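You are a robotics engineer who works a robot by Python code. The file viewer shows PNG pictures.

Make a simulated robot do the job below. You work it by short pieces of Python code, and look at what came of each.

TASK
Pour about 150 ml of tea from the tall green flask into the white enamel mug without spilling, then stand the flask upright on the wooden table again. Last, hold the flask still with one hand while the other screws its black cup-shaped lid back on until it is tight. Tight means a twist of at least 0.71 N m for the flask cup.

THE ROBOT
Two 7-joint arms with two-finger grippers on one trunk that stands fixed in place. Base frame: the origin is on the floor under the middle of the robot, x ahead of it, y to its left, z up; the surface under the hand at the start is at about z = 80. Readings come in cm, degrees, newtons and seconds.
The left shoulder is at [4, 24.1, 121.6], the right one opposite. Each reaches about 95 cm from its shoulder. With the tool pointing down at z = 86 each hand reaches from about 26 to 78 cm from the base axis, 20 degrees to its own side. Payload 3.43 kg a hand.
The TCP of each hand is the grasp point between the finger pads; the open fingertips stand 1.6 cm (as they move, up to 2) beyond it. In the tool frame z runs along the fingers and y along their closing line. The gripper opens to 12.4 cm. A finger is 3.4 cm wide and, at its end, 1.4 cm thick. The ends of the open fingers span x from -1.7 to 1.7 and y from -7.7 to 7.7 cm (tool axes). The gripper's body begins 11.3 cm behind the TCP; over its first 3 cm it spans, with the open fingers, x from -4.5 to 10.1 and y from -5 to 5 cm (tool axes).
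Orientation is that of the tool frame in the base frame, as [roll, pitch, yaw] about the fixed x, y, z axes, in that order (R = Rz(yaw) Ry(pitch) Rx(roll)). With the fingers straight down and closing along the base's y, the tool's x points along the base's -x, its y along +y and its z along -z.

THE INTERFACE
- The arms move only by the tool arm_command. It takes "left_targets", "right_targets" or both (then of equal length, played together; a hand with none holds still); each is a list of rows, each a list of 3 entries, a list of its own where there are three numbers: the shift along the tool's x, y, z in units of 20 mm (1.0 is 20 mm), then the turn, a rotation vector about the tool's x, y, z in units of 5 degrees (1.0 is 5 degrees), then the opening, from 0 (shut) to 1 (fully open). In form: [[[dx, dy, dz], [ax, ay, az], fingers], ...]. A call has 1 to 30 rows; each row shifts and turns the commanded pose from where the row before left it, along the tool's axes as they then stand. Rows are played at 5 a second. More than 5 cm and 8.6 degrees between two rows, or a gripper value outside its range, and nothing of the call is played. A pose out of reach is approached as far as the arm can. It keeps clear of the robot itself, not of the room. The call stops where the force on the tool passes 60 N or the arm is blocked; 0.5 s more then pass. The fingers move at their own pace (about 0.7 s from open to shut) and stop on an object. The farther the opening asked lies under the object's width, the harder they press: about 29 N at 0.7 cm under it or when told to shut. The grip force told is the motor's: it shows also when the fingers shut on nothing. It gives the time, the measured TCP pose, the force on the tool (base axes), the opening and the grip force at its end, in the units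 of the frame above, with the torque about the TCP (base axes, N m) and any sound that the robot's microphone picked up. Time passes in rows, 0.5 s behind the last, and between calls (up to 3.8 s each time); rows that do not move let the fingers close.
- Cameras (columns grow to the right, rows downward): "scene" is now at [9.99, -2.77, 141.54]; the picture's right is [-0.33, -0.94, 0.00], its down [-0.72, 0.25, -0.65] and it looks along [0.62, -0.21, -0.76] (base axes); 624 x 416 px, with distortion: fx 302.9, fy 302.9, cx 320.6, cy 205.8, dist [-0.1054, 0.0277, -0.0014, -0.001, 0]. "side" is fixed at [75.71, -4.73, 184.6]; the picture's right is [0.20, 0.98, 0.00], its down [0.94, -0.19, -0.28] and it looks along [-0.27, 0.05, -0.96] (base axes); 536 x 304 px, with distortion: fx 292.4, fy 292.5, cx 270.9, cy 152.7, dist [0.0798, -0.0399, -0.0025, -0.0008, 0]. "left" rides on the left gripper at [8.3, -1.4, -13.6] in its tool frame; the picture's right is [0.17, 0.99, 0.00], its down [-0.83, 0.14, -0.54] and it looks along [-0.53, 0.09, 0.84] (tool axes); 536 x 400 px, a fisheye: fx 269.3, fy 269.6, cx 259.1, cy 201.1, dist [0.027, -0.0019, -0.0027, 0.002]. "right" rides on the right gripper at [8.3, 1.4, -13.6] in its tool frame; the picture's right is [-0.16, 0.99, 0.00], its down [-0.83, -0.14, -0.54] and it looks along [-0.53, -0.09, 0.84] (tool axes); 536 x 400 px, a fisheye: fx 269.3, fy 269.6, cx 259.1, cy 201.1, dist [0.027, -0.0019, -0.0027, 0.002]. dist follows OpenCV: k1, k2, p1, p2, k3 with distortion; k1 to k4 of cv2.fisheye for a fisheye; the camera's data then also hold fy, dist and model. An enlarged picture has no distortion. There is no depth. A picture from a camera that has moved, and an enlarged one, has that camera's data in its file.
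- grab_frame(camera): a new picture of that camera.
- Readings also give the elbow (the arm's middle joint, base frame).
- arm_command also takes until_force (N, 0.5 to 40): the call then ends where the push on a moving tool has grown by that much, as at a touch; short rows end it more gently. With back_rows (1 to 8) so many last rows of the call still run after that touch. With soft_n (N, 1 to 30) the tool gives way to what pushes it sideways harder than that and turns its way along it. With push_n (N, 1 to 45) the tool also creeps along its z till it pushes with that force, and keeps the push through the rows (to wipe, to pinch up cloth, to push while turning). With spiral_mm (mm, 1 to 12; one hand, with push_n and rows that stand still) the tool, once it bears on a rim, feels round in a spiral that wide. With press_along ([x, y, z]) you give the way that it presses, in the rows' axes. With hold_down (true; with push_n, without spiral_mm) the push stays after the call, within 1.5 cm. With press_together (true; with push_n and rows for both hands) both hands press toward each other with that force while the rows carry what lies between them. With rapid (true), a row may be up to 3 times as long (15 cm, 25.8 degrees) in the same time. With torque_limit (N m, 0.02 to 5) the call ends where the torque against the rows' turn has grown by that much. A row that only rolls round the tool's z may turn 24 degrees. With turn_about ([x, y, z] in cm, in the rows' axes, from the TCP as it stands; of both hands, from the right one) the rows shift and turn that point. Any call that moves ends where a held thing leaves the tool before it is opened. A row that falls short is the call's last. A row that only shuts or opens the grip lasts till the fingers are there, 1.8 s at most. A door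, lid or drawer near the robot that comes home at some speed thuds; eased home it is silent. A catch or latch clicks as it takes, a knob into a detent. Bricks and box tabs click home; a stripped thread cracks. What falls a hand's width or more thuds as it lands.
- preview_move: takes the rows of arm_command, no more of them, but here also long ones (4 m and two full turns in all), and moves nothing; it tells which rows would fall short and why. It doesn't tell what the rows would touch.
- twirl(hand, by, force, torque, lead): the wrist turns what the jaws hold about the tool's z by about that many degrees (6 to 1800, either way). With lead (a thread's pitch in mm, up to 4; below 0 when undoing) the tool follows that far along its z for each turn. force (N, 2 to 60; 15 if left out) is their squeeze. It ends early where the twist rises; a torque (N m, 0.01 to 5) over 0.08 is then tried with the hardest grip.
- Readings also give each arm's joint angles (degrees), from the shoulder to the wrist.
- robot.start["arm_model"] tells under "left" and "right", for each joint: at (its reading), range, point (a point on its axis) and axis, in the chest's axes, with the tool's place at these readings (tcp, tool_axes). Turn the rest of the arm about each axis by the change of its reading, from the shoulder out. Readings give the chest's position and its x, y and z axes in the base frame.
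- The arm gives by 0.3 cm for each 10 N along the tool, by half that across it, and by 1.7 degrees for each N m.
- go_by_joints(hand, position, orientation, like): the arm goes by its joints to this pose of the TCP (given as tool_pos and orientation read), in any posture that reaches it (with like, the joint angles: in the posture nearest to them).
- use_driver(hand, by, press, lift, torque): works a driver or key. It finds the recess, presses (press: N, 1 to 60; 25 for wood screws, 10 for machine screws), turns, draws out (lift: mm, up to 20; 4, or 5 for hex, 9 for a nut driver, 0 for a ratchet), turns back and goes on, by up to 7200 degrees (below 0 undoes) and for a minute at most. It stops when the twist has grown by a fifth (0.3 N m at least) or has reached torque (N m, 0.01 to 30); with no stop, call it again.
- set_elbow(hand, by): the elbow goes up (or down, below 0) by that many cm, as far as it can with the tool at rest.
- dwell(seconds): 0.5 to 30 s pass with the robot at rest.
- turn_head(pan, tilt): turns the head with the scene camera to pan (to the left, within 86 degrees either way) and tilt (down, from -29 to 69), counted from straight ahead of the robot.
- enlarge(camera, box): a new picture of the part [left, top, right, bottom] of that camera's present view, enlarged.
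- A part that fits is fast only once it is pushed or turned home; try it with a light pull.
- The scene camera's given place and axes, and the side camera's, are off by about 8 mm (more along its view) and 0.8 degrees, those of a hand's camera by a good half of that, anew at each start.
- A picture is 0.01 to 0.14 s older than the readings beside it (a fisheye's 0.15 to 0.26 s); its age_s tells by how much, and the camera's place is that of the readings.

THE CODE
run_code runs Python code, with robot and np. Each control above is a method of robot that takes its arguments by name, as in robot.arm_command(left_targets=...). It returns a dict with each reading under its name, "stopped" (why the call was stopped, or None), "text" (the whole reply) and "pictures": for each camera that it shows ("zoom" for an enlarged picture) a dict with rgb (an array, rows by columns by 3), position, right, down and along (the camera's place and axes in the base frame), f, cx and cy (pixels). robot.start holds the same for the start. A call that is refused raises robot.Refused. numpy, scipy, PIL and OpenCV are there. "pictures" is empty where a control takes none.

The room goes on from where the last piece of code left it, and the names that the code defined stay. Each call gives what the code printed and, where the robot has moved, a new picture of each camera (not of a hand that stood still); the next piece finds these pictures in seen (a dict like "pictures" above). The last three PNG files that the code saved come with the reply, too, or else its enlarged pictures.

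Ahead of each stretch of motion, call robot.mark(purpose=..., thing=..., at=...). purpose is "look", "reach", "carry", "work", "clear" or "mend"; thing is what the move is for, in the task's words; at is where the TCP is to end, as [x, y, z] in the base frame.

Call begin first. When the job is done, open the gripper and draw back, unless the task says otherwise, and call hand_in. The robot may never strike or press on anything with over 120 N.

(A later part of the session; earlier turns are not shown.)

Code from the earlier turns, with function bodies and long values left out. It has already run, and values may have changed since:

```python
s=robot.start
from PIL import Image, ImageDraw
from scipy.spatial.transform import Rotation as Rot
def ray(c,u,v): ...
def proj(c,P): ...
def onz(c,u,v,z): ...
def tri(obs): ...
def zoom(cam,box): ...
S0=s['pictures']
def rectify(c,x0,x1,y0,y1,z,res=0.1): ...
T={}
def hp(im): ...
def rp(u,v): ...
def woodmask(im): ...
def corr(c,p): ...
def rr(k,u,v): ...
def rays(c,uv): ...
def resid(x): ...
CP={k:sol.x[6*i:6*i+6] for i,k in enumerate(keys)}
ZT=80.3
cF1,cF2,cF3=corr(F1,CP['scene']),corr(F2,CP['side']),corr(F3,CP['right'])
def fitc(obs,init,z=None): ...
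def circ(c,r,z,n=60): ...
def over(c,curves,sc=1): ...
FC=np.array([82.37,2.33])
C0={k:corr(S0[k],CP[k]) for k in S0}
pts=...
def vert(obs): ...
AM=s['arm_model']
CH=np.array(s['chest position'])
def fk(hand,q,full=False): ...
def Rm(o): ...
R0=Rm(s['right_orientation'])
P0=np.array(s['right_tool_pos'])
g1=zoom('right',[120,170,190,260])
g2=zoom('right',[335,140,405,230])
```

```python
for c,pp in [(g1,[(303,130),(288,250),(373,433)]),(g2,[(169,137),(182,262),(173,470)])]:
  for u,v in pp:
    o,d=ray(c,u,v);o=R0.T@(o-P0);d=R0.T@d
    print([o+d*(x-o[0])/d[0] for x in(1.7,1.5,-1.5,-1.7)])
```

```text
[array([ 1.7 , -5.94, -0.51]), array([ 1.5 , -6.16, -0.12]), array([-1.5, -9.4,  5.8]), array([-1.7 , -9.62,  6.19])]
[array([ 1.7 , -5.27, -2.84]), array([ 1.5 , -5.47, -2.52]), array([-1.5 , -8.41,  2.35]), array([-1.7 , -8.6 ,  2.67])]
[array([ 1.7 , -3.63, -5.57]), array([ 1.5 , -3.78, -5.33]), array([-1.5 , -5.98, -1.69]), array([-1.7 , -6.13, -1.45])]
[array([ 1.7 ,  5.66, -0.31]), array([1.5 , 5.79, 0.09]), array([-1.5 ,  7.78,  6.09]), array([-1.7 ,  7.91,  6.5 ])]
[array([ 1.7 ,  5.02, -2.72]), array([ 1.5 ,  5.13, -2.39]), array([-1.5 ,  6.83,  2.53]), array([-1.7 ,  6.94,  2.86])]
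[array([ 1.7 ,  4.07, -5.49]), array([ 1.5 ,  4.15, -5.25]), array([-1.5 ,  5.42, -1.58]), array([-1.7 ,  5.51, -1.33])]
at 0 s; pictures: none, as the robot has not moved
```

```python
from scipy.interpolate import PchipInterpolator
from scipy.spatial.transform import Slerp
def Rz(a): return Rot.from_euler('z',a,degrees=True).as_matrix()
def Ry(a): return Rot.from_euler('y',a,degrees=True).as_matrix()
def Rh(yaw,down): return Rz(yaw)@Ry(90+down)
LAST=dict(s)
def pose(h,r=None):
    r=r or LAST;return np.array(r[h+'_tool_pos'],float),Rm(r[h+'_orientation'])
def torows(start,poses,grip):
    p,R=start;rows=[];g=np.broadcast_to(grip,(len(poses),))
    for (p2,R2),gg in zip(poses,g):
        rows.append([(R.T@(p2-p)/2).tolist(),(np.degrees(Rot.from_matrix(R.T@R2).as_rotvec())/5).tolist(),float(gg)]);p,R=p2,R2
    return rows
def rowmax(rows): return round(max(np.linalg.norm(r[0])*2 for r in rows),2),round(max(np.linalg.norm(r[1])*5 for r in rows),2),len(rows)
def ease(n,a=0.25):
    t=(np.arange(n)+0.5)/n;v=np.minimum(1,np.minimum(t,1-t)/a);v=np.sin(v*np.pi/2);return np.cumsum(v)/v.sum()
def spl(W,n,ts=None,a=0.25):
    W=np.array(W,float);ts=np.linspace(0,1,len(W)) if ts is None else ts
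    return PchipInterpolator(ts,W)(ease(n,a))
def show(r,hs=('right',)):
    global LAST;LAST={**LAST,**r}
    print('t',r['time_s'],'stopped',r['stopped'])
    for h in hs: print(h,{k[len(h)+1:]:v for k,v in r.items() if k.startswith(h)})
    ex={k:v for k,v in r.items() if not k.startswith(('left','right','chest','head')) and k not in('text','pictures','time_s','stopped')}
    if ex: print(ex)
def ik(h,P,R,q0):
    lo,hi=np.array(AM[h]['range']).T;q=np.array(q0,float)
    for it in range(60):
        p,Rt,pts,ax=fk(h,q,True)
        e=np.r_[P-p,20*Rot.from_matrix(R@Rt.T).as_rotvec()]
        if np.linalg.norm(e)<0.02:break
        J=np.vstack([np.cross(ax,p-pts).T,20*ax.T])
        q=np.clip(q+np.degrees(J.T@np.linalg.solve(J@J.T+np.eye(6)*1.0,e)),lo,hi)
    return q,np.linalg.norm(e),pts
GY,GD,GZ=15,25,91.8
Rg=Rh(GY,GD);dirg=Rz(GY)[:,0]
Pg=np.r_[82.35,2.28,GZ]+0.3*dirg
Ppre=Pg-11*dirg+[0,0,7]
p0,_=pose('right')
W=spl([[*p0,2.6,90],[52,-5.2,113,9,55],[*Ppre,GY,GD]],18)
P1=[(w[:3],Rh(w[3],w[4])) for w in W]
rows1=torows(pose('right'),P1,1);print(rowmax(rows1))
MC=np.array([57.03,0.7]);PSI=55
def pourpose(lip,psi,th,off):   # off: TCP from lip in the upright flask frame (x = pour direction)
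    Rf=Rz(psi)@Ry(th);return np.array(lip)+Rf@off,Rf@Ry(90+GD)
OFF=np.array([0.3-2.4,0,GZ-105.35])
keyp=[(Pg,Rg),(Pg+[-5,-1,12],Rg),pourpose([62,-2,114],40,25,OFF),pourpose([56.5,0,102],PSI,55,OFF),pourpose([56.5,0,91],PSI,78,OFF),pourpose([56.5,0,89.7],PSI,88,OFF),pourpose([54,-2,106],60,40,OFF),(np.array([47,-6,GZ]),Rh(62,GD))]
q=s['right_joint angles']
for P,R in P1[2::3]+keyp:
    q,e,pts=ik('right',P,R,q);print(P,q,round(e,2),'elb',pts[3],'wr',pts[5])
print(robot.preview_move(right_targets=torows(pose('right'),P1+keyp,1))['text'])
```

```text
(np.float64(3.39), np.float64(4.9), 18)
[ 36.34  -8.58 124.61] [ 127.28   32.63  -83.25  115.11  -98.97  122.03 -139.24] 0.0 elb [ 29.67 -41.18 141.54] wr [ 33.27  -8.79 148.92]
[ 44.04  -6.95 118.84] [ 121.26   32.43  -88.22  120.1  -114.03  108.88 -133.  ] 0.0 elb [ 31.83 -41.05 138.54] wr [ 35.16  -7.95 141.66]
[ 52.   -5.2 113. ] [ 113.72   31.53  -95.48  121.6  -133.12   96.26 -125.47] 0.0 elb [ 34.21 -40.55 134.49] wr [ 38.12  -7.4  133.07]
[ 60.06  -3.36 107.2 ] [ 104.39   29.48 -102.59  116.98 -154.27   84.37 -117.47] 0.0 elb [ 36.53 -39.41 129.19] wr [ 42.29  -6.97 123.67]
[ 68.06  -1.45 101.55] [ 113.77   15.05 -132.67  105.15 -164.     58.52  -78.62] 1.94 elb [ 37.81 -31.4  134.03] wr [ 47.52  -6.49 114.  ]
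[72.01 -0.49 98.8 ] [ 115.86    1.31 -147.     97.06 -164.     52.7   -51.03] 6.05 elb [ 38.15 -23.18 135.17] wr [ 49.85  -4.98 109.72]
[82.64  2.36 91.8 ] [  96.28   -4.64 -147.     59.63 -164.     33.16  -54.69] 3.1 elb [ 40.46 -19.39 122.91] wr [ 61.09  -3.09 102.29]
[ 77.64   1.36 103.8 ] [ 115.3     1.94 -143.86   83.8  -164.     40.34  -61.57] 0.64 elb [ 38.25 -23.43 134.94] wr [ 56.19  -4.38 114.16]
[ 56.16  -6.9  102.61] [ 135.6    23.15 -147.    119.62 -130.34   16.9  -102.5 ] 1.94 elb [ 29.92 -36.82 144.3 ] wr [ 43.9  -16.18 122.06]
[ 49.44 -10.08  95.95] [ 144.98   -3.42 -147.    117.12 -164.    -24.69  -41.74] 19.44 elb [ 27.09 -20.16 149.9 ] wr [ 40.74  -4.03 124.01]
[ 48.65 -11.21  90.24] [ 135.62  -16.69 -147.    102.53 -164.    -50.12  -18.64] 23.24 elb [ 30.09 -11.9  144.44] wr [ 43.55   4.19 118.43]
[ 48.69 -11.15  91.33] [ 131.02  -17.63 -147.     92.5  -164.    -68.43   -5.34] 21.97 elb [ 31.69 -11.33 142.14] wr [ 47.11   6.49 118.45]
[ 48.84 -10.94  96.97] [ 143.79   13.84 -147.    125.29 -164.     -8.86  -68.09] 17.49 elb [ 27.39 -31.16 149.02] wr [ 39.65 -11.86 124.65]
[47.  -6.  91.8] [  68.99   59.86 -101.52  125.02 -164.     12.64 -135.95] 0.02 elb [ 23.44 -54.19 113.42] wr [ 36.58 -25.6  102.16]
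right hand would fall short: row 15, 16, 17, 18, 19, 20, 22, 23, 24, 25 (row 15: joint 5 at its end (1 is at the shoulder); short by 1.4 cm and 2.0 degrees; another posture of the arm reaches the last pose)
at 0 s; pictures: scene, side
```

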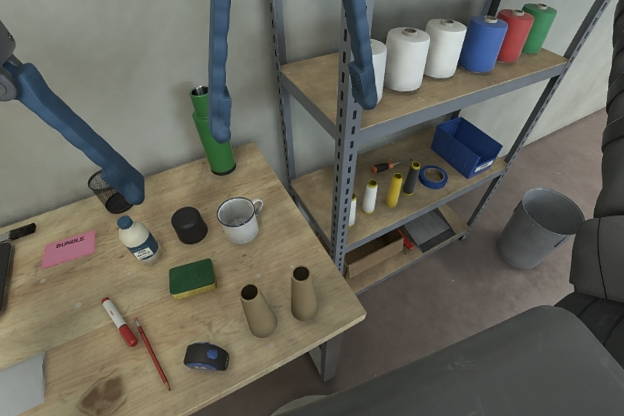

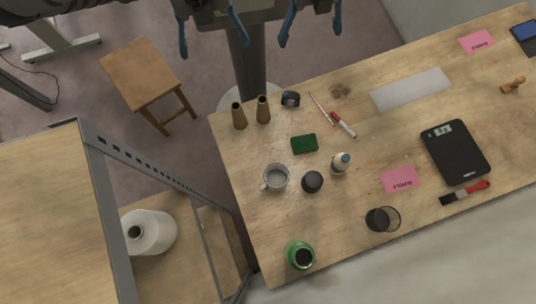

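```python
def wrap(a): return (np.array(a)+180)%360-180
def rod(a,th):
    return Rot.from_rotvec(np.array(a,float)/np.linalg.norm(a)*np.radians(th)).as_matrix()
AX0={h:np.round(fk(h,np.zeros(7),True)[3],3) for h in('left','right')}
RT0=np.diag([-1.,1,-1])
def ika(h,P,R,sw):
    """analytic IK; sw = elbow swivel (0 = down, 90 = out)"""
    sg=1 if h=='left' else -1
    S=np.array([4.02,24.2 if sg>0 else -24.05,121.55]);Wc=P-24.5*R[:,2];d=Wc-S;D=np.linalg.norm(d)
    u=np.array([3.12,0,-36.63]);f=np.array([-3.12,0,-33.27]);lu,lf=np.linalg.norm(u),np.linalg.norm(f)
    c=(D*D-lu*lu-lf*lf)/(2*lu*lf)
    if abs(c)>1:return []
    q4=np.degrees(np.arccos(c)+np.arctan2(3.12,36.63)+np.arctan2(3.12,33.27))
    A=AX0[h];w0=u+rod(A[3],q4)@f
    def fr(a,b):
        a=a/np.linalg.norm(a);b=b-a*(a@b);b/=np.linalg.norm(b);return np.stack([a,b,np.cross(a,b)],1)
    e=rod(d,sg*sw)@np.array([0,0,-1.])
    Rs=fr(d,e)@fr(w0,u).T
    a,b,cc=Rot.from_matrix(Rs).as_euler('YXZ',degrees=True)
    q1,q2,q3=-a,sg*b,sg*cc
    Rw=(Rs@rod(A[3],q4)).T@R@RT0.T
    bend=np.arccos(np.clip(Rw[2,2],-1,1));x=np.sin(bend/2)/np.sin(np.radians(60))
    if x>1:return []
    out=[]
    for s6 in(1,-1):
        q6=s6*2*np.degrees(np.arcsin(x));R6=rod(A[5],q6);v=R6[:,2];t=Rw[:,2]
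        a5=np.degrees(np.arctan2(t[1],t[0])-np.arctan2(v[1],v[0]))
        R7=(Rz(a5)@R6).T@Rw;a7=np.degrees(np.arctan2(R7[1,0],R7[0,0]))
        out.append(wrap([q1,q2,q3,q4,sg*a5,q6,sg*a7]))
    return out
np.set_printoptions(precision=0)
for P,R in [pose('right'),P1[8],P1[-1]]+keyp:
    print(P)
    for sw in(20,50,80,110):
        o=ika('right',P,R,sw)
        if o: print('   ',sw,o[0],o[1][4:],round(np.linalg.norm(fk('right',o[1])[0]-P),2))
np.set_printoptions(precision=2)
```

```text
[ 33.  -9. 127.]
    80 [ 111.   27.  -59.  112. -124.  160. -153.] [-163. -160.  168.] 0.01
    110 [ 137.   33.  -91.  112.  -85.  120. -142.] [ 178. -120.  121.] 0.01
[ 52.  -5. 113.]
    80 [  91.   29.  -71.  122. -158.  125. -147.] [ 110. -125.  121.] 0.01
    110 [ 120.   31. -103.  122. -127.   88. -121.] [105. -88. 111.] 0.01
[72. -0. 99.]
    20 [  35.    2.  -32.   96.  158.   75. -178.] [ 19. -75.  44.] 0.01
    50 [  50.   18.  -56.   96.  165.   73. -152.] [ 26. -73.  69.] 0.0
    80 [  71.   25.  -85.   96.  173.   69. -124.] [ 31. -69.  94.] 0.01
    110 [  94.   21. -115.   96.  179.   62.  -94.] [ 32. -62. 119.] 0.01
[83.  2. 92.]
    20 [  46.   -5.  -32.   59.  165.   46. -168.] [  9. -46.  36.] 0.01
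    50 [  56.    5.  -58.   59.  172.   46. -144.] [ 16. -46.  60.] 0.01
    80 [  69.    9.  -86.   59.  179.   43. -118.] [ 22. -43.  84.] 0.01
    110 [  83.    7. -115.   59. -175.   39.  -91.] [ 25. -39. 109.] 0.02
[ 78.   1. 104.]
    20 [  46.   -2.  -30.   84.  161.   73. -180.] [ 22. -73.  41.] 0.01
    50 [  59.   12.  -55.   84.  172.   71. -155.] [ 31. -71.  64.] 0.0
    80 [  77.   19.  -83.   84. -177.   64. -129.] [ 37. -64.  86.] 0.01
    110 [  97.   16. -112.   84. -168.   54. -101.] [ 40. -54. 107.] 0.01
[ 56.  -7. 103.]
    20 [ 38.  10. -20. 120. 164. 137. 131.] [  88. -137.   54.] 0.02
    50 [  51.   32.  -42.  120. -162.  107.  168.] [  87. -107.   56.] 0.01
    80 [  78.   45.  -76.  120. -139.   78. -165.] [ 84. -78.  59.] 0.01
    110 [ 112.   42. -117.  120. -125.   48. -142.] [ 80. -48.  63.] 0.01
[ 49. -10.  96.]
    50 [  54.   27.  -46.  112. -177.  148.  129.] [ 123. -148.   70.] 0.01
    80 [  78.   38.  -78.  112. -134.  107.  164.] [ 114. -107.   52.] 0.01
    110 [ 108.   35. -115.  112. -105.   73.  178.] [116. -73.  39.] 0.01
[ 49. -11.  90.]
    80 [  76.   25.  -83.   96. -148.  133.  147.] [ 129. -133.   64.] 0.01
    110 [  99.   22. -113.   96. -110.   98.  165.] [130. -98.  45.] 0.01
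[ 49. -11.  91.]
    80 [  77.   19.  -83.   88. -160.  151.  131.] [ 145. -151.   77.] 0.01
    110 [  97.   16. -112.   88. -114.  113.  156.] [ 141. -113.   50.] 0.01
[ 49. -11.  97.]
    50 [  46.   35.  -39.  121. -156.  122.  140.] [ 108. -122.   44.] 0.01
    80 [  74.   49.  -75.  121. -127.   87.  165.] [103. -87.  36.] 0.01
    110 [ 111.   46. -120.  121. -105.   54.  179.] [104. -54.  28.] 0.02
[47. -6. 92.]
    20 [   2.   17.   -8.  125. -143.   84.  119.] [ 85. -84. -13.] 0.01
    50 [  11.   41.  -29.  125. -129.   54.  143.] [ 79. -54.  -8.] 0.01
    80 [  41.   58.  -68.  125. -130.   25.  175.] [ 63. -25.   8.] 0.01
    110 [  88.   56. -124.  125.  142.   15.  -77.] [-31. -15. 111.] 0.02
at 0 s; pictures: none, as the robot has not moved
```

```python
LO,HI=np.array(AM['left']['range']).T
def marg(q): return np.minimum(q-LO,HI-q).min()
def best(h,P,R,br=0):
    o=[(marg(a[br]),sw,a[br]) for sw in range(30,150,10) for a in [ika(h,P,R,sw)] if a]
    ok=[x[1] for x in o if x[0]>5]
    if not o:return None
    b=max(o,key=lambda x:x[0]);return round(b[0]),b[1],b[2],(min(ok),max(ok)) if ok else None
np.set_printoptions(precision=0)
for h,sg in(('right',1),('left',-1)):
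    print(h)
    for gd in(25,35):
        for gy in(15,25,35,45,55):
            print(' grasp',gd,gy,best(h,np.r_[82.35,2.28,GZ],Rh(sg*gy,gd)),' pre',best(h,np.r_[82.35,2.28,GZ+7]-11*Rz(sg*gy)[:,0],Rh(sg*gy,gd)))
    for psi in(30,45,60,90,120,150):
        for mix in(-20,0,30,60):
            Rf=Rz(sg*psi)@Ry(87);P=np.array([57,.7,90])+Rf@OFF
            print(' pour',psi,mix,best(h,P,Rf@Rz(-sg*mix)@Ry(115)))
np.set_printoptions(precision=2)
```

```text
right
 grasp 25 15 (-3, 30, array([  48.,   -1.,  -40.,   61.,  167.,   47., -160.]), None)  pre (3, 30, array([  39.,    8.,  -39.,   97.,  160.,   75., -169.]), None)
 grasp 25 25 (-3, 70, array([  64.,   12.,  -75.,   60., -167.,   33., -140.]), None)  pre (-5, 140, array([ 112.,   14., -144.,   96.,  169.,   42.,  -54.]), None)
 grasp 25 35 (24, 90, array([  74.,   14.,  -94.,   56., -140.,   15., -144.]), (30, 130))  pre (11, 70, array([  62.,   33.,  -68.,   92., -153.,   41., -158.]), (70, 90))
 grasp 25 45 (37, 90, array([ 74.,  14., -93.,  48., -61.,  15., 133.]), (30, 130))  pre (24, 40, array([  46.,   22.,  -35.,   84., -136.,   56.,  148.]), (30, 130))
 grasp 25 55 (30, 70, array([ 69.,   8., -72.,  32., -64.,  39., 101.]), (30, 140))  pre (49, 90, array([ 78.,  34., -90.,  71., -59.,  27., 123.]), (30, 130))
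 grasp 35 15 (19, 120, array([  90.,    3., -123.,   56., -145.,   34., -105.]), (90, 140))  pre (7, 140, array([ 114.,    8., -140.,   94., -157.,   44.,  -74.]), (130, 140))
 grasp 35 25 (27, 110, array([  86.,    8., -113.,   56., -137.,   26., -126.]), (60, 140))  pre (9, 110, array([  97.,   26., -114.,   93., -155.,   43., -112.]), (90, 120))
 grasp 35 35 (14, 120, array([  89.,    8., -123.,   52.,  -95.,   12., -158.]), (30, 140))  pre (26, 100, array([  90.,   32., -103.,   89., -138.,   34., -140.]), (80, 130))
 grasp 35 45 (32, 110, array([  84.,    9., -112.,   44.,  -51.,   20.,  138.]), (30, 140))  pre (20, 40, array([  51.,   20.,  -36.,   81., -144.,   70.,  148.]), (30, 130))
 grasp 35 55 (26, 60, array([ 71.,   4., -62.,  28., -93.,  50., 112.]), (30, 140))  pre (41, 50, array([  60.,   24.,  -46.,   69., -120.,   66.,  131.]), (30, 130))
 pour 30 -20 (14, 70, array([  69.,   22.,  -72.,   84., -134.,  136.,  158.]), (60, 140))
 pour 30 0 (3, 70, array([  70.,   16.,  -74.,   88., -161.,  155.,  156.]), None)
 pour 30 30 (13, 140, array([ 111.,   -9., -134.,   86.,  -93.,  101., -158.]), (120, 140))
 pour 30 60 (5, 130, array([  96.,  -18., -131.,   75., -137.,  146., -167.]), None)
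 pour 45 -20 (28, 90, array([  83.,   21.,  -93.,   78., -117.,  127.,  144.]), (70, 140))
 pour 45 0 (15, 90, array([  84.,   18.,  -93.,   88., -135.,  132.,  157.]), (80, 100))
 pour 45 30 (8, 140, array([ 112.,   -6., -135.,   94., -101.,   97., -164.]), (130, 140))
 pour 45 60 (7, 130, array([  99.,  -13., -131.,   89., -143.,  138., -165.]), (130, 140))
 pour 60 -20 (37, 100, array([  88.,   17., -102.,   71., -116.,  127.,  124.]), (80, 140))
 pour 60 0 (27, 100, array([  91.,   18., -103.,   86., -128.,  123.,  145.]), (90, 140))
 pour 60 30 (3, 100, array([  89.,   13., -105.,   99., -161.,  139.,  161.]), None)
 pour 60 60 (9, 140, array([ 106.,  -12., -138.,  100., -139.,  119., -156.]), (130, 140))
 pour 90 -20 (30, 110, array([  92.,    7., -112.,   57., -124.,  129.,   87.]), (90, 140))
 pour 90 0 (35, 110, array([  96.,   15., -112.,   81., -126.,  111.,  119.]), (90, 140))
 pour 90 30 (12, 70, array([ 65.,  23., -76., 105., 152., 149., 104.]), (70, 120))
 pour 90 60 (31, 30, array([ 26.,  12., -50., 113., 102., 127.,  98.]), (30, 100))
 pour 120 -20 (21, 110, array([  90.,   -2., -111.,   44., -134.,  123.,   58.]), (60, 140))
 pour 120 0 (35, 110, array([  95.,   12., -112.,   74., -129.,  100.,   93.]), (50, 140))
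 pour 120 30 (23, 30, array([ 39.,  10., -37., 101., 141., 126.,  59.]), (30, 140))
 pour 120 60 (17, 30, array([ 23.,  18., -37., 112., 147.,  83.,  96.]), (30, 80))
 pour 150 -20 (16, 100, array([  86.,   -7., -102.,   40., -147.,  114.,   36.]), (30, 140))
 pour 150 0 (31, 110, array([  95.,    8., -111.,   68., -126.,   86.,   68.]), (30, 140))
 pour 150 30 (31, 110, array([  95.,   25., -115.,   90., -133.,   53.,  107.]), (70, 130))
 pour 150 60 (8, 130, array([ 101.,   26., -139.,   98.,  156.,   34., -159.]), (130, 130))
left
 grasp 25 15 (-8, 30, array([  46.,    4.,  -38.,   65.,  172.,   47., -165.]), None)  pre (-1, 30, array([  37.,   12.,  -35.,  100.,  164.,   74., -173.]), None)
 grasp 25 25 (2, 140, array([  96.,    7., -143.,   64.,  162.,   24.,  -40.]), None)  pre (1, 140, array([ 113.,   19., -146.,   98.,  163.,   40.,  -51.]), None)
 grasp 25 35 (20, 100, array([  78.,   19., -103.,   59., -144.,    9., -129.]), (30, 130))  pre (16, 80, array([  68.,   40.,  -78.,   93., -148.,   33., -152.]), (30, 130))
 grasp 25 45 (42, 90, array([ 74.,  19., -92.,  51., -56.,  17., 125.]), (30, 130))  pre (30, 40, array([  44.,   25.,  -32.,   84., -132.,   58.,  142.]), (30, 130))
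 grasp 25 55 (33, 60, array([ 65.,  12., -60.,  35., -77.,  45., 100.]), (30, 140))  pre (58, 90, array([ 77.,  38., -89.,  70., -54.,  31., 114.]), (30, 130))
 grasp 35 15 (16, 120, array([  91.,    9., -123.,   62., -148.,   33., -104.]), (90, 140))  pre (4, 130, array([ 111.,   18., -134.,   97., -160.,   46.,  -84.]), None)
 grasp 35 25 (27, 110, array([  87.,   14., -113.,   60., -137.,   25., -126.]), (70, 140))  pre (10, 100, array([  90.,   34., -104.,   96., -154.,   45., -125.]), (80, 120))
 grasp 35 35 (15, 40, array([  56.,    9.,  -42.,   56., -146.,   52.,  157.]), (30, 140))  pre (30, 110, array([  98.,   35., -116.,   90., -134.,   24., -134.]), (40, 130))
 grasp 35 45 (35, 110, array([  85.,   14., -112.,   48.,  -47.,   21.,  132.]), (30, 140))  pre (24, 40, array([  50.,   24.,  -33.,   82., -140.,   72.,  143.]), (30, 130))
 grasp 35 55 (31, 60, array([ 69.,   9., -61.,  33., -94.,  52., 111.]), (30, 140))  pre (46, 50, array([  59.,   27.,  -43.,   69., -118.,   68.,  126.]), (30, 130))
 pour 30 -20 (15, 70, array([  68.,   23.,  -72.,   85., -134.,  137.,  157.]), (60, 140))
 pour 30 0 (3, 80, array([  77.,   19.,  -84.,   90., -141.,  139.,  169.]), None)
 pour 30 30 (13, 130, array([ 106.,   -3., -128.,   88., -105.,  110., -159.]), (120, 140))
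 pour 30 60 (6, 130, array([  97.,  -16., -131.,   78., -137.,  145., -166.]), (130, 130))
 pour 45 -20 (29, 90, array([  83.,   22.,  -92.,   79., -118.,  127.,  143.]), (70, 140))
 pour 45 0 (15, 90, array([  84.,   20.,  -93.,   89., -135.,  132.,  157.]), (80, 100))
 pour 45 30 (8, 140, array([ 113.,   -4., -135.,   95., -102.,   96., -164.]), (130, 140))
 pour 45 60 (8, 130, array([  99.,  -11., -132.,   91., -144.,  138., -164.]), (130, 140))
 pour 60 -20 (37, 100, array([  89.,   18., -103.,   72., -117.,  127.,  124.]), (80, 140))
 pour 60 0 (27, 100, array([  91.,   19., -103.,   87., -129.,  123.,  145.]), (90, 140))
 pour 60 30 (3, 100, array([  89.,   15., -105.,  101., -161.,  139.,  161.]), None)
 pour 60 60 (8, 140, array([ 106.,  -11., -139.,  102., -140.,  119., -155.]), (130, 140))
 pour 90 -20 (31, 110, array([  92.,    8., -112.,   58., -124.,  128.,   87.]), (90, 140))
 pour 90 0 (35, 110, array([  97.,   17., -112.,   82., -126.,  110.,  119.]), (90, 140))
 pour 90 30 (11, 70, array([ 64.,  24., -76., 106., 153., 148., 104.]), (70, 120))
 pour 90 60 (30, 30, array([ 25.,  13., -49., 114., 103., 125.,  99.]), (30, 100))
 pour 120 -20 (23, 110, array([  90.,   -0., -111.,   47., -134.,  123.,   58.]), (100, 140))
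 pour 120 0 (35, 110, array([  96.,   14., -112.,   76., -129.,  100.,   92.]), (50, 140))
 pour 120 30 (22, 30, array([ 38.,  12., -36., 102., 142., 125.,  58.]), (30, 130))
 pour 120 60 (15, 30, array([ 22.,  18., -35., 113., 149.,  82.,  95.]), (30, 80))
 pour 150 -20 (18, 110, array([  90.,   -5., -111.,   43., -135.,  109.,   41.]), (30, 140))
 pour 150 0 (33, 110, array([  95.,   10., -111.,   69., -126.,   86.,   68.]), (30, 140))
 pour 150 30 (31, 110, array([  96.,   27., -115.,   91., -133.,   52.,  106.]), (70, 130))
 pour 150 60 (8, 130, array([ 102.,   28., -139.,   98.,  155.,   33., -158.]), (130, 130))
at 0 s; pictures: none, as the robot has not moved
```

```python
print('sponge',[tri([(corr(T[k],CP[k]),*rr(k,*p)) for k,p in d.items()]) for d in [{'scene':(171.5,379),'side':(651,415.5),'right':(179,401),'left':(657,395)}]])
print('tape',tri([(corr(T[k],CP[k]),*rr(k,*p)) for k,p in {'scene':(192,534),'right':(198,562),'left':(685,558)}.items()]))
GY,GD,GZ=22,35,89.8
Rg=Rh(GY,GD);dirg=Rz(GY)[:,0];Pg=np.r_[82.35,2.28,GZ]+0.3*dirg
Ppre=Pg-12*dirg+[0,0,8]
OFF=np.array([0.3-2.4,0,GZ-105.35])
def pourpose(lip,psi,th,mix=0):
    Rf=Rz(psi)@Ry(th);off=Rz(-mix)@np.array([0.3,0,GZ-105.35])-[2.4,0,0]
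    return np.array(lip)+Rf@off,Rf@Rz(-mix)@Ry(90+GD)
W=spl([[*p0,2.6,90],[52,-6,113,13,66],[*Ppre,GY,42]],18)
P1=[(w[:3],Rh(w[3],w[4])) for w in W]
keyp=[(Pg,Rg),pourpose([80,3,113],GY,6),pourpose([72,2,113],5,25),pourpose([60,1,105],-25,52),pourpose([57,.7,91.5],-35,78),pourpose([57,.7,89.7],-35,88),pourpose([57,.7,104],-25,52),pourpose([56,0,112],15,25),(np.array([47,-6,GZ+3]),Rh(40,GD+5)),(np.array([47,-6,GZ]),Rh(45,GD))]
np.set_printoptions(precision=0)
for P,R in P1[8::3]+keyp: print(P,best('right',P,R))
for y in(35,45,50,55,60):print(y,[(sw,ika('right',np.array([47,-6,GZ]),Rh(y,GD),sw)[0][3:]) for sw in(80,90,100,110)])
np.set_printoptions(precision=2)
print(robot.preview_move(right_targets=torows(pose('right'),P1+keyp,1))['text'])
```

```text
sponge [(array([46.36, 13.15, 83.09]), [0.02, 0.05, 0.03, 0.05])]
tape (array([27.59, 10.06, 86.06]), [0.03, 0.02, 0.03])
[ 52.  -6. 113.] (31, 100, array([ 112.,   32.,  -93.,  113., -122.,   99., -140.]), (80, 140))
[ 60.  -4. 107.] (35, 110, array([ 113.,   29., -109.,  109., -125.,   73., -131.]), (30, 140))
[ 68.  -3. 101.] (26, 110, array([ 103.,   26., -112.,   99., -138.,   57., -125.]), (80, 140))
[72. -2. 98.] (22, 120, array([ 105.,   20., -123.,   91., -142.,   42., -111.]), (80, 140))
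[83.  2. 90.] (24, 120, array([  88.,    4., -123.,   53., -140.,   24., -111.]), (70, 140))
[77.  2. 98.] (27, 110, array([  96.,   15., -112.,   76., -137.,   44., -127.]), (70, 140))
[ 64.   1. 100.] (34, 110, array([ 104.,   14., -109.,   92., -130.,   78., -123.]), (30, 140))
[48.  7. 97.] (30, 90, array([  90.,    7.,  -90.,   93., -129.,  111., -106.]), (70, 140))
[44. 10. 90.] (32, 80, array([  77.,    9.,  -86.,   83., -112.,  100., -103.]), (50, 140))
[44. 10. 91.] (33, 90, array([  82.,   10.,  -94.,   78.,  -91.,   91., -110.]), (40, 140))
[45.  6. 96.] (31, 90, array([  89.,    8.,  -91.,   99., -129.,  110., -100.]), (70, 140))
[48. -2. 99.] (17, 110, array([ 107.,   25., -110.,  127., -140.,   83., -110.]), (90, 140))
[47. -6. 93.] (-3, 130, array([ 113.,   32., -145.,  136.,  167.,   53.,  -79.]), None)
[47. -6. 90.] (7, 120, array([  99.,   42., -138.,  132.,  157.,   48.,  -88.]), (120, 120))
35 [(80, array([ 135.,  170.,   67., -134.])), (90, array([ 135.,  167.,   66., -122.])), (100, array([ 135.,  163.,   65., -110.])), (110, array([135., 160.,  65., -98.]))]
45 [(80, array([ 132., -174.,   52., -145.])), (90, array([ 132., -180.,   49., -131.])), (100, array([ 132.,  173.,   47., -116.])), (110, array([ 132.,  165.,   47., -102.]))]
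50 [(80, array([ 131., -164.,   46., -154.])), (90, array([ 131., -171.,   42., -139.])), (100, array([ 131., -180.,   39., -122.])), (110, array([ 131.,  169.,   38., -104.]))]
55 [(80, array([ 128., -153.,   42., -165.])), (90, array([ 128., -159.,   35., -149.])), (100, array([ 128., -170.,   31., -130.])), (110, array([ 128.,  175.,   29., -108.]))]
60 [(80, array([ 126., -140.,   39., -177.])), (90, array([ 126., -145.,   31., -163.])), (100, array([ 126., -156.,   24., -142.])), (110, array([ 126., -177.,   21., -115.]))]
right hand would fall short: row 27, 28 (row 27: joint 5 at its end (1 is at the shoulder); short by 3.0 cm and 13.0 degrees; another posture of the arm reaches the last pose)
at 0 s; pictures: scene, side
```

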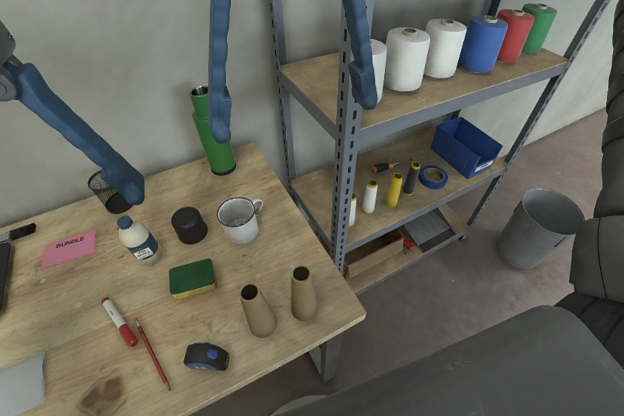

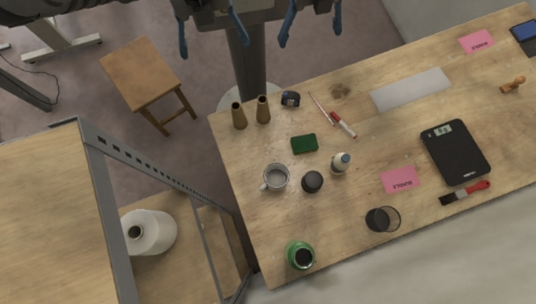

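```python
np.set_printoptions(precision=0)
def best2(h,P,R):
    o=[(marg(a[0]),sw,a[0]) for sw in range(60,140,5) for a in [ika(h,P,R,sw)] if a and a[0][4]<0 and a[0][6]<0]
    if not o:return None
    b=max(o,key=lambda x:x[0]);return round(b[0]),b[1],b[2]
for gd in(35,40):
  for xy in[(47,-6),(50,-8.5),(45.5,1),(62,12),(71,10)]:
    for y in(30,40,50,55,60,70):
        b=best2('right',np.r_[xy,GZ],Rh(y,gd))
        if b and b[0]>0: print(gd,xy,y,b,best2('right',np.r_[xy,GZ+6],Rh(y,gd+5)))
np.set_printoptions(precision=2)
```

```text
35 (47, -6) 50 (4, 70, array([  35.,   52.,  -61.,  131., -160.,   52., -168.])) (9, 80, array([  60.,   55.,  -76.,  135., -153.,   59., -159.]))
35 (47, -6) 55 (9, 85, array([  55.,   57.,  -84.,  128., -155.,   38., -157.])) (11, 90, array([  75.,   57.,  -93.,  133., -145.,   46., -156.]))
35 (47, -6) 60 (14, 95, array([  70.,   57., -100.,  126., -150.,   27., -153.])) (14, 100, array([  90.,   56., -110.,  130., -138.,   34., -155.]))
35 (47, -6) 70 (11, 115, array([  96.,   50., -130.,  120., -153.,    5., -133.])) (10, 120, array([ 113.,   47., -137.,  125., -114.,    8., -162.]))
35 (50, -8.5) 50 (9, 80, array([  46.,   57.,  -72.,  126., -153.,   42., -163.])) (14, 90, array([  74.,   58.,  -91.,  130., -145.,   47., -156.]))
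35 (50, -8.5) 55 (14, 95, array([  70.,   58.,  -98.,  123., -150.,   27., -152.])) (16, 100, array([  90.,   57., -109.,  128., -137.,   34., -154.]))
35 (50, -8.5) 60 (18, 105, array([  85.,   56., -115.,  121., -146.,   16., -147.])) (18, 110, array([ 104.,   54., -125.,  125., -128.,   21., -154.]))
35 (45.5, 1) 60 (7, 75, array([  50.,   46.,  -78.,  127., -157.,   47., -165.])) (13, 85, array([  72.,   46.,  -89.,  131., -149.,   53., -157.]))
35 (45.5, 1) 70 (17, 100, array([  80.,   46., -111.,  122., -147.,   22., -150.])) (18, 105, array([  96.,   44., -115.,  126., -133.,   27., -154.]))
35 (62, 12) 50 (9, 80, array([  68.,   21.,  -89.,   93., -155.,   42., -150.])) (24, 105, array([  93.,   18., -109.,   95., -140.,   37., -134.]))
35 (62, 12) 55 (19, 90, array([  75.,   21.,  -98.,   91., -145.,   32., -148.])) (33, 110, array([  96.,   17., -114.,   93., -131.,   28., -139.]))
35 (62, 12) 60 (26, 105, array([  85.,   19., -112.,   89., -138.,   17., -140.])) (24, 120, array([ 102.,   15., -123.,   91., -116.,   15., -143.]))
35 (71, 10) 40 (12, 90, array([  75.,   15.,  -97.,   77., -152.,   36., -138.])) (32, 110, array([  94.,   12., -113.,   79., -132.,   33., -134.]))
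35 (71, 10) 50 (32, 110, array([  87.,   13., -115.,   73., -128.,   14., -139.])) (17, 125, array([ 101.,    9., -126.,   75.,  -97.,   14., -155.]))
40 (47, -6) 50 (5, 75, array([  46.,   52.,  -70.,  131., -159.,   56., -164.])) (10, 85, array([  71.,   53.,  -85.,  134., -149.,   61., -157.]))
40 (47, -6) 55 (11, 85, array([  59.,   55.,  -85.,  129., -151.,   45., -161.])) (12, 95, array([  86.,   54., -101.,  132., -141.,   48., -155.]))
40 (47, -6) 60 (16, 100, array([  81.,   54., -110.,  126., -148.,   30., -150.])) (14, 105, array([  99.,   52., -117.,  130., -133.,   35., -154.]))
40 (47, -6) 70 (14, 115, array([  99.,   48., -130.,  121., -128.,   11., -158.])) (6, 125, array([ 118.,   42., -141.,  125., -107.,   10., -164.]))
40 (50, -8.5) 50 (12, 85, array([  58.,   56.,  -82.,  126., -151.,   45., -160.])) (15, 95, array([  85.,   55., -100.,  129., -140.,   48., -154.]))
40 (50, -8.5) 55 (17, 100, array([  81.,   56., -108.,  124., -147.,   30., -149.])) (17, 105, array([  99.,   54., -117.,  127., -132.,   35., -153.]))
40 (50, -8.5) 60 (21, 110, array([  94.,   53., -123.,  121., -143.,   19., -145.])) (16, 115, array([ 111.,   49., -131.,  124., -122.,   22., -155.]))
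40 (45.5, 1) 55 (2, 70, array([  48.,   43.,  -74.,  129., -162.,   62., -165.])) (12, 85, array([  75.,   42.,  -90.,  132., -152.,   64., -153.]))
40 (45.5, 1) 60 (9, 80, array([  60.,   45.,  -86.,  127., -155.,   51., -161.])) (14, 90, array([  81.,   43.,  -96.,  130., -144.,   55., -155.]))
40 (45.5, 1) 70 (19, 105, array([  88.,   42., -117.,  122., -145.,   24., -147.])) (18, 115, array([ 107.,   37., -125.,  126., -130.,   24., -146.]))
40 (62, 12) 40 (4, 105, array([  87.,   14., -112.,   94., -160.,   46., -115.])) (25, 120, array([ 104.,    9., -121.,   95., -139.,   40., -115.]))
40 (62, 12) 50 (17, 95, array([  80.,   18., -103.,   92., -147.,   39., -140.])) (32, 110, array([  97.,   15., -113.,   93., -129.,   37., -140.]))
40 (62, 12) 55 (27, 100, array([  84.,   18., -107.,   90., -137.,   31., -145.])) (25, 120, array([ 103.,   12., -122.,   91., -116.,   25., -143.]))
40 (62, 12) 60 (26, 115, array([  93.,   15., -121.,   87., -127.,   16., -140.])) (15, 130, array([ 108.,    9., -130.,   89.,  -93.,   13., -157.]))
40 (71, 10) 30 (14, 125, array([  96.,    3., -128.,   77., -150.,   34.,  -98.])) (31, 110, array([  95.,    8., -112.,   78., -133.,   46., -130.]))
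40 (71, 10) 40 (25, 110, array([  88.,   11., -115.,   75., -139.,   29., -127.])) (29, 115, array([  98.,    9., -116.,   76., -117.,   34., -143.]))
40 (71, 10) 50 (22, 120, array([  93.,    9., -124.,   71., -108.,   13., -150.])) (2, 120, array([  99.,    9., -121.,   72.,  -89.,   24., -170.]))
at 0 s; pictures: none, as the robot has not moved
```

```python
SD=np.array([48.5,-7.0])
keyp=keyp[:8]+[(np.r_[SD,GZ+7],Rh(50,GD+8)),(np.r_[SD,GZ+3],Rh(60,GD)),(np.r_[SD,GZ-1],Rh(60,GD))]
r=robot.preview_move(right_targets=torows(pose('right'),P1+keyp,1));print({k:v for k,v in r.items() if k!='pictures'})
LC=np.array([60.63,12.76])
np.set_printoptions(precision=0)
for y in(-120,-90,-60,-30,0,30,60,90,120,150,180):
    print(y,'lid',[a[0] for sw in(70,100) for a in [ika('left',np.r_[LC,83.5],Rh(y,90),sw)] if a],'flask',[a[0] for sw in(70,100) for a in [ika('left',np.r_[SD,104],Rh(y,90),sw)] if a])
np.set_printoptions(precision=2)
```

```text
{'stopped': None, 'text': 'every row is in reach', 'every row is in reach': ''}
-120 lid [array([  66.,   23.,  -71.,   75., -150.,  112.,   71.]), array([  85.,   23., -104.,   75., -116.,   87.,   87.])] flask [array([  83.,    4.,  -70.,   88., -153.,  141.,   86.]), array([ 102.,    7.,  -94.,   88., -112.,  107.,  107.])]
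-90 lid [array([  66.,   23.,  -71.,   75., -150.,  112.,  101.]), array([  85.,   23., -104.,   75., -116.,   87.,  117.])] flask [array([  83.,    4.,  -70.,   88., -153.,  141.,  116.]), array([ 102.,    7.,  -94.,   88., -112.,  107.,  137.])]
-60 lid [array([  66.,   23.,  -71.,   75., -150.,  112.,  131.]), array([  85.,   23., -104.,   75., -116.,   87.,  147.])] flask [array([  83.,    4.,  -70.,   88., -153.,  141.,  146.]), array([ 102.,    7.,  -94.,   88., -112.,  107.,  167.])]
-30 lid [array([  66.,   23.,  -71.,   75., -150.,  112.,  161.]), array([  85.,   23., -104.,   75., -116.,   87.,  177.])] flask [array([  83.,    4.,  -70.,   88., -153.,  141.,  176.]), array([ 102.,    7.,  -94.,   88., -112.,  107., -163.])]
0 lid [array([  66.,   23.,  -71.,   75., -150.,  112., -169.]), array([  85.,   23., -104.,   75., -116.,   87., -153.])] flask [array([  83.,    4.,  -70.,   88., -153.,  141., -154.]), array([ 102.,    7.,  -94.,   88., -112.,  107., -133.])]
30 lid [array([  66.,   23.,  -71.,   75., -150.,  112., -139.]), array([  85.,   23., -104.,   75., -116.,   87., -123.])] flask [array([  83.,    4.,  -70.,   88., -153.,  141., -124.]), array([ 102.,    7.,  -94.,   88., -112.,  107., -103.])]
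60 lid [array([  66.,   23.,  -71.,   75., -150.,  112., -109.]), array([  85.,   23., -104.,   75., -116.,   87.,  -93.])] flask [array([  83.,    4.,  -70.,   88., -153.,  141.,  -94.]), array([ 102.,    7.,  -94.,   88., -112.,  107.,  -73.])]
90 lid [array([  66.,   23.,  -71.,   75., -150.,  112.,  -79.]), array([  85.,   23., -104.,   75., -116.,   87.,  -63.])] flask [array([  83.,    4.,  -70.,   88., -153.,  141.,  -64.]), array([ 102.,    7.,  -94.,   88., -112.,  107.,  -43.])]
120 lid [array([  66.,   23.,  -71.,   75., -150.,  112.,  -49.]), array([  85.,   23., -104.,   75., -116.,   87.,  -33.])] flask [array([  83.,    4.,  -70.,   88., -153.,  141.,  -34.]), array([ 102.,    7.,  -94.,   88., -112.,  107.,  -13.])]
150 lid [array([  66.,   23.,  -71.,   75., -150.,  112.,  -19.]), array([  85.,   23., -104.,   75., -116.,   87.,   -3.])] flask [array([  83.,    4.,  -70.,   88., -153.,  141.,   -4.]), array([ 102.,    7.,  -94.,   88., -112.,  107.,   17.])]
180 lid [array([  66.,   23.,  -71.,   75., -150.,  112.,   11.]), array([  85.,   23., -104.,   75., -116.,   87.,   27.])] flask [array([  83.,    4.,  -70.,   88., -153.,  141.,   26.]), array([ 102.,    7.,  -94.,   88., -112.,  107.,   47.])]
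at 0 s; pictures: scene, side
```

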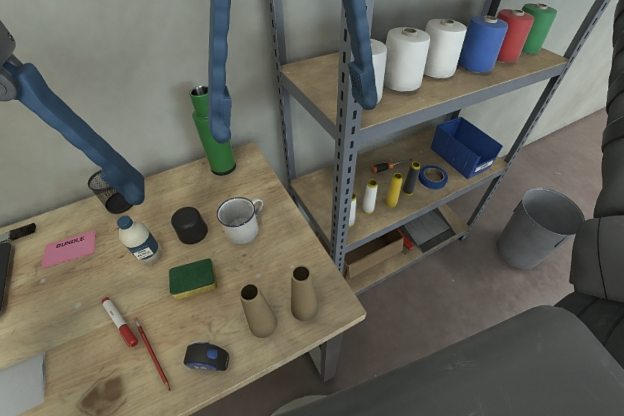

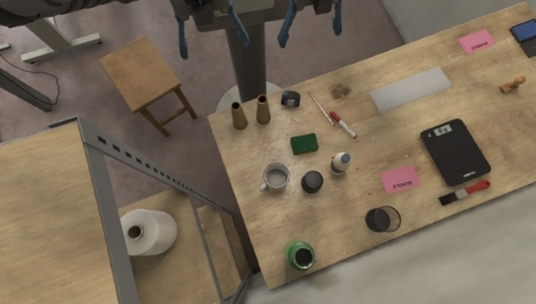

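```python
rows1=torows(pose('right'),P1,1);print(rowmax(rows1))
robot.mark(purpose='reach',thing='tall green flask',at=Pg.round(1).tolist())
r=robot.arm_command(right_targets=rows1);show(r);print(r['text'])
print(Ppre)
```

```text
(np.float64(3.4), np.float64(3.55), 18)
t 4.1 stopped None
right {'tool_pos': [71.43, -2.1, 97.74], 'orientation': [179.7, 47.9, -158.1], 'wrist_force': [-0.4, -0.1, -0.7], 'torque': [0.02, -0.03, -0.01], 'width': 12.43, 'gripper_force': 0.1, 'joint angles': [86.9, 26.3, -97.5, 91.4, -150.1, 59.0, -134.2], 'elbow': [38.14, -37.6, 119.41], "joints allow a turn about the tool's z of": [330.0, -90.0]}
time_s: 4.1
left_tool_pos: [31.16, 13.29, 123.59]
left_orientation: [-179.9, 0.0, -177.2]
left_wrist_force: [-0.5, 0.4, 0.1]
left_torque: [0.02, -0.01, 0.02]
left_width: 12.4
left_gripper_force: 0.1
left_joint angles: [119.3, 39.1, -72.8, 121.8, -99.9, 133.8, -134.7]
left_elbow: [29.66, 44.66, 137.11]
right_tool_pos: [71.43, -2.1, 97.74]
right_orientation: [179.7, 47.9, -158.1]
right_wrist_force: [-0.4, -0.1, -0.7]
right_torque: [0.02, -0.03, -0.01]
right_width: 12.43
right_gripper_force: 0.1
right_joint angles: [86.9, 26.3, -97.5, 91.4, -150.1, 59.0, -134.2]
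right_elbow: [38.14, -37.6, 119.41]
right joints allow a turn about the tool's z of: [330.0, -90.0]
chest position: [0.02, 0.09, 121.55]
chest axes: [[1.0, 0.0, 0.0], [0.0, 1.0, -0.0001], [0.0, 0.0001, 1.0]]
head pan, tilt: [-19.1, 49.3]
[71.5 -2.1 97.8]
at 4 s; pictures: scene, right, side
```

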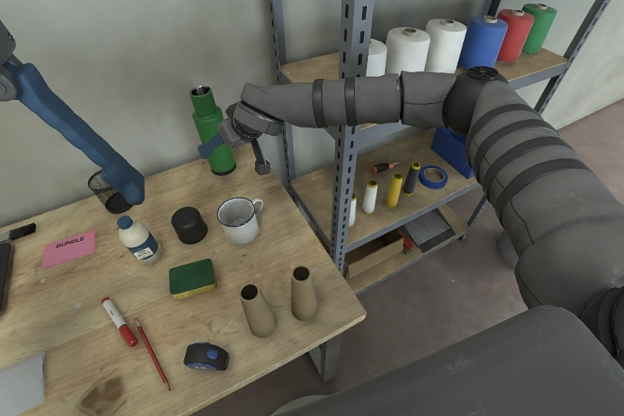

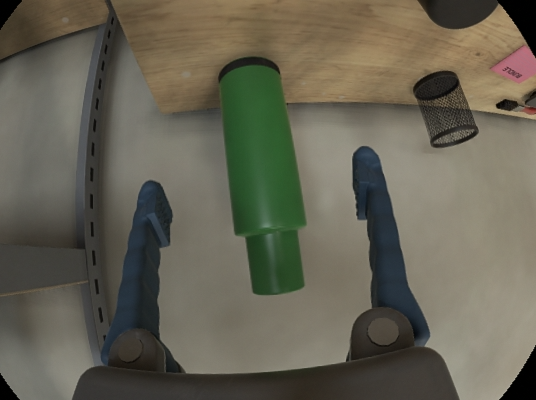

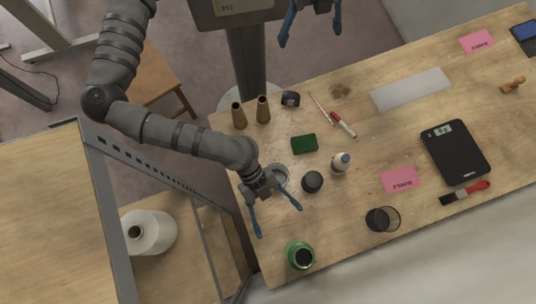

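```python
def hcorr(c,h):
    Rc0=np.stack([S0[h][a] for a in('right','down','along')],1);Rc=np.stack([c[a] for a in('right','down','along')],1);D=Rc@Rc0.T
    return corr(c,np.r_[D@CP[h][:3],D@CP[h][3:]])
def cz(cam,box):
    c=zoom(cam,box);return hcorr(c,cam) if cam in('left','right') else corr(c,CP[cam])
H1raw=zoom('right',[130,40,400,310]);H1=hcorr(H1raw,'right')
FC=np.array([82.35,2.28])
Pt,Rt=pose('right');POSE1=(Pt,Rt)
tp=np.array([[1.6,5.9,-0.25],[1.6,-5.9,-0.25],[1.6,5.22,-2.6],[1.6,-5.22,-2.6],[-1.6,5.22,-2.6],[-1.6,-5.22,-2.6],[0,7,1.6],[0,-7,1.6],[8.3,1.4,-13.6],[0,0,-24.5]])@Rt.T+Pt
cs=[circ(FC,3.75,ZT),circ(FC,3.75,99),circ(FC,2.65,105.3),tp]
Image.fromarray(over(H1,cs,1.5)).save('a.png')
A1=cz('scene',[175,70,295,185]);A2=cz('side',[225,150,325,275])
Image.fromarray(over(A1,cs,1.5)).save('b.png');Image.fromarray(over(A2,cs,2)).save('c.png')
```

```text
at 4 s; pictures: a.png, b.png, c.png
```

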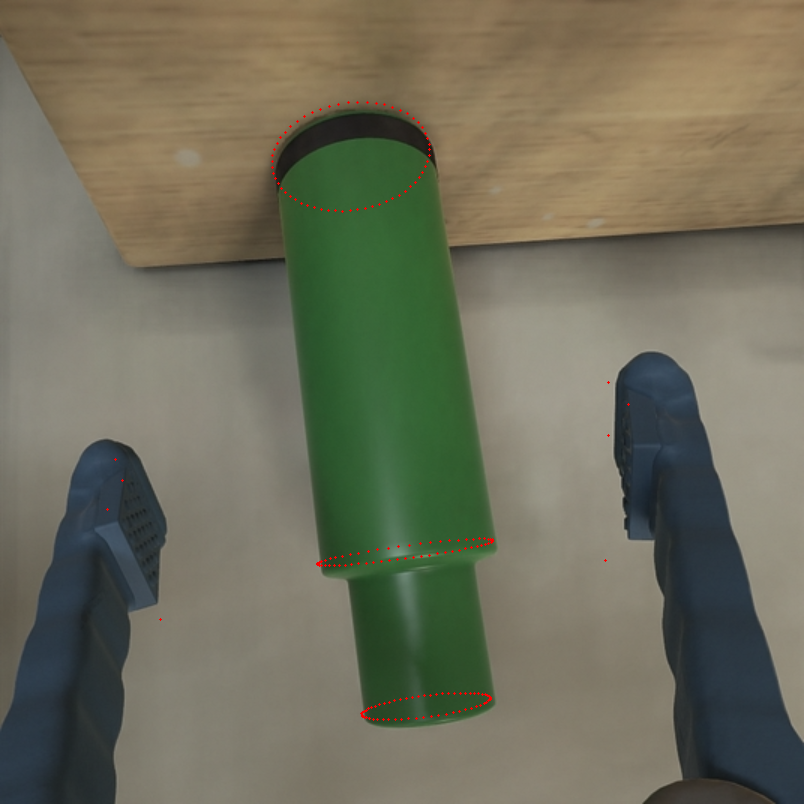

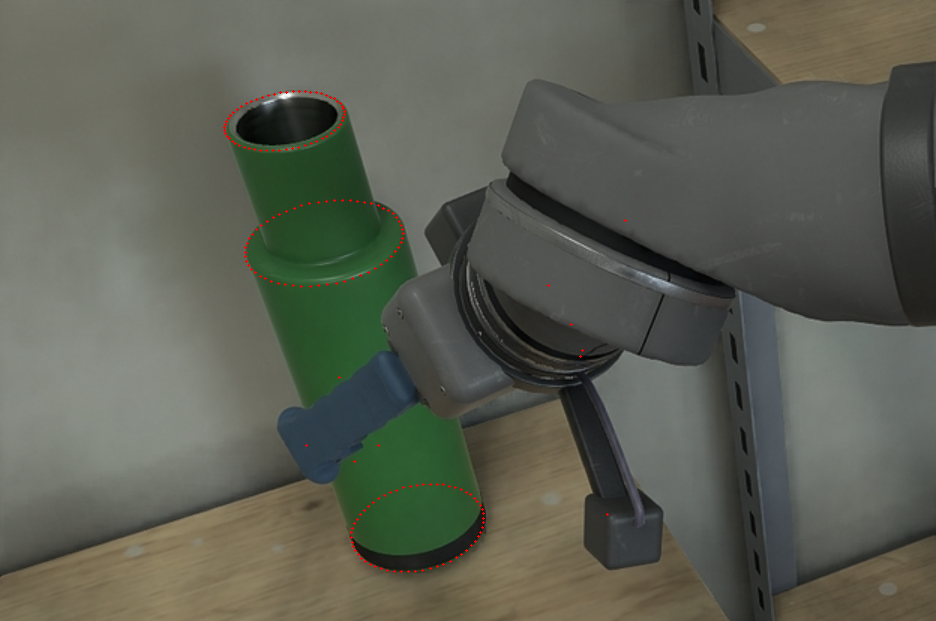

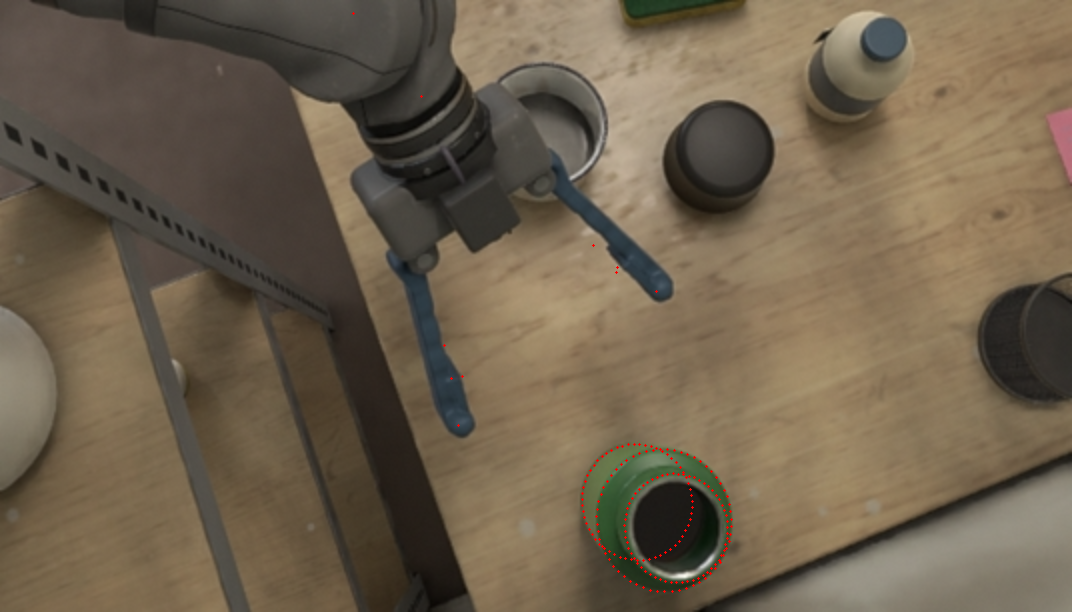

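```python
r=robot.dwell(seconds=3);show(r);F0=np.array(r['right_wrist_force']);T0=np.array(r['right_torque'])
p,R=pose('right')
W=spl([[*p,GY,42],[*Pg,GY,GD]],10)
P2=[(w[:3],Rh(w[3],w[4])) for w in W]
rows=torows((p,R),P2,np.linspace(1,0.9,10))+[[[0,0,0],[0,0,0],g] for g in(0.78,0.68,0.6,0.3,0.3)];print(rowmax(rows))
r=robot.arm_command(right_targets=rows);show(r);print(Pg)
H2raw=zoom('right',[100,20,440,380]);A1=cz('scene',[175,70,295,185]);A2=cz('side',[260,200,340,285])
cs=[circ(FC,3.75,ZT),circ(FC,3.75,99),circ(FC,2.65,105.3)]
Image.fromarray(over(H2raw,cs,1)).save('a.png');Image.fromarray(over(A1,cs,1.5)).save('b.png');Image.fromarray(over(A2,cs,2)).save('c.png')
```

```text
t 7.1 stopped None
right {'tool_pos': [71.44, -2.14, 97.73], 'orientation': [179.7, 47.9, -158.2], 'wrist_force': [0.9, -0.3, -0.7], 'mean force': [-0.01, 0.01, 0.04], 'torque': [-0.01, 0.03, 0.03], 'width': 12.43, 'gripper_force': 0.1, 'joint angles': [86.8, 26.4, -97.4, 91.4, -150.2, 59.0, -134.1], 'elbow': [38.14, -37.6, 119.41]}
(np.float64(1.75), np.float64(0.85), 15)
t 11.3 stopped None
right {'tool_pos': [82.81, 2.17, 89.96], 'orientation': [-179.5, 55.3, -157.5], 'wrist_force': [1.8, -2.3, 0.3], 'mean force': [0.51, -1.23, 0.45], 'torque': [-0.02, 0.02, 0.01], 'width': 7.28, 'gripper_force': 29.4, 'joint angles': [75.8, 8.4, -94.8, 53.2, -148.4, 35.3, -137.0], 'elbow': [39.69, -26.63, 112.02], "joints allow a turn about the tool's z of": [340.0, -90.0]}
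[82.63  2.39 89.8 ]
at 11 s; pictures: scene, right, side, a.png, b.png, c.png
```

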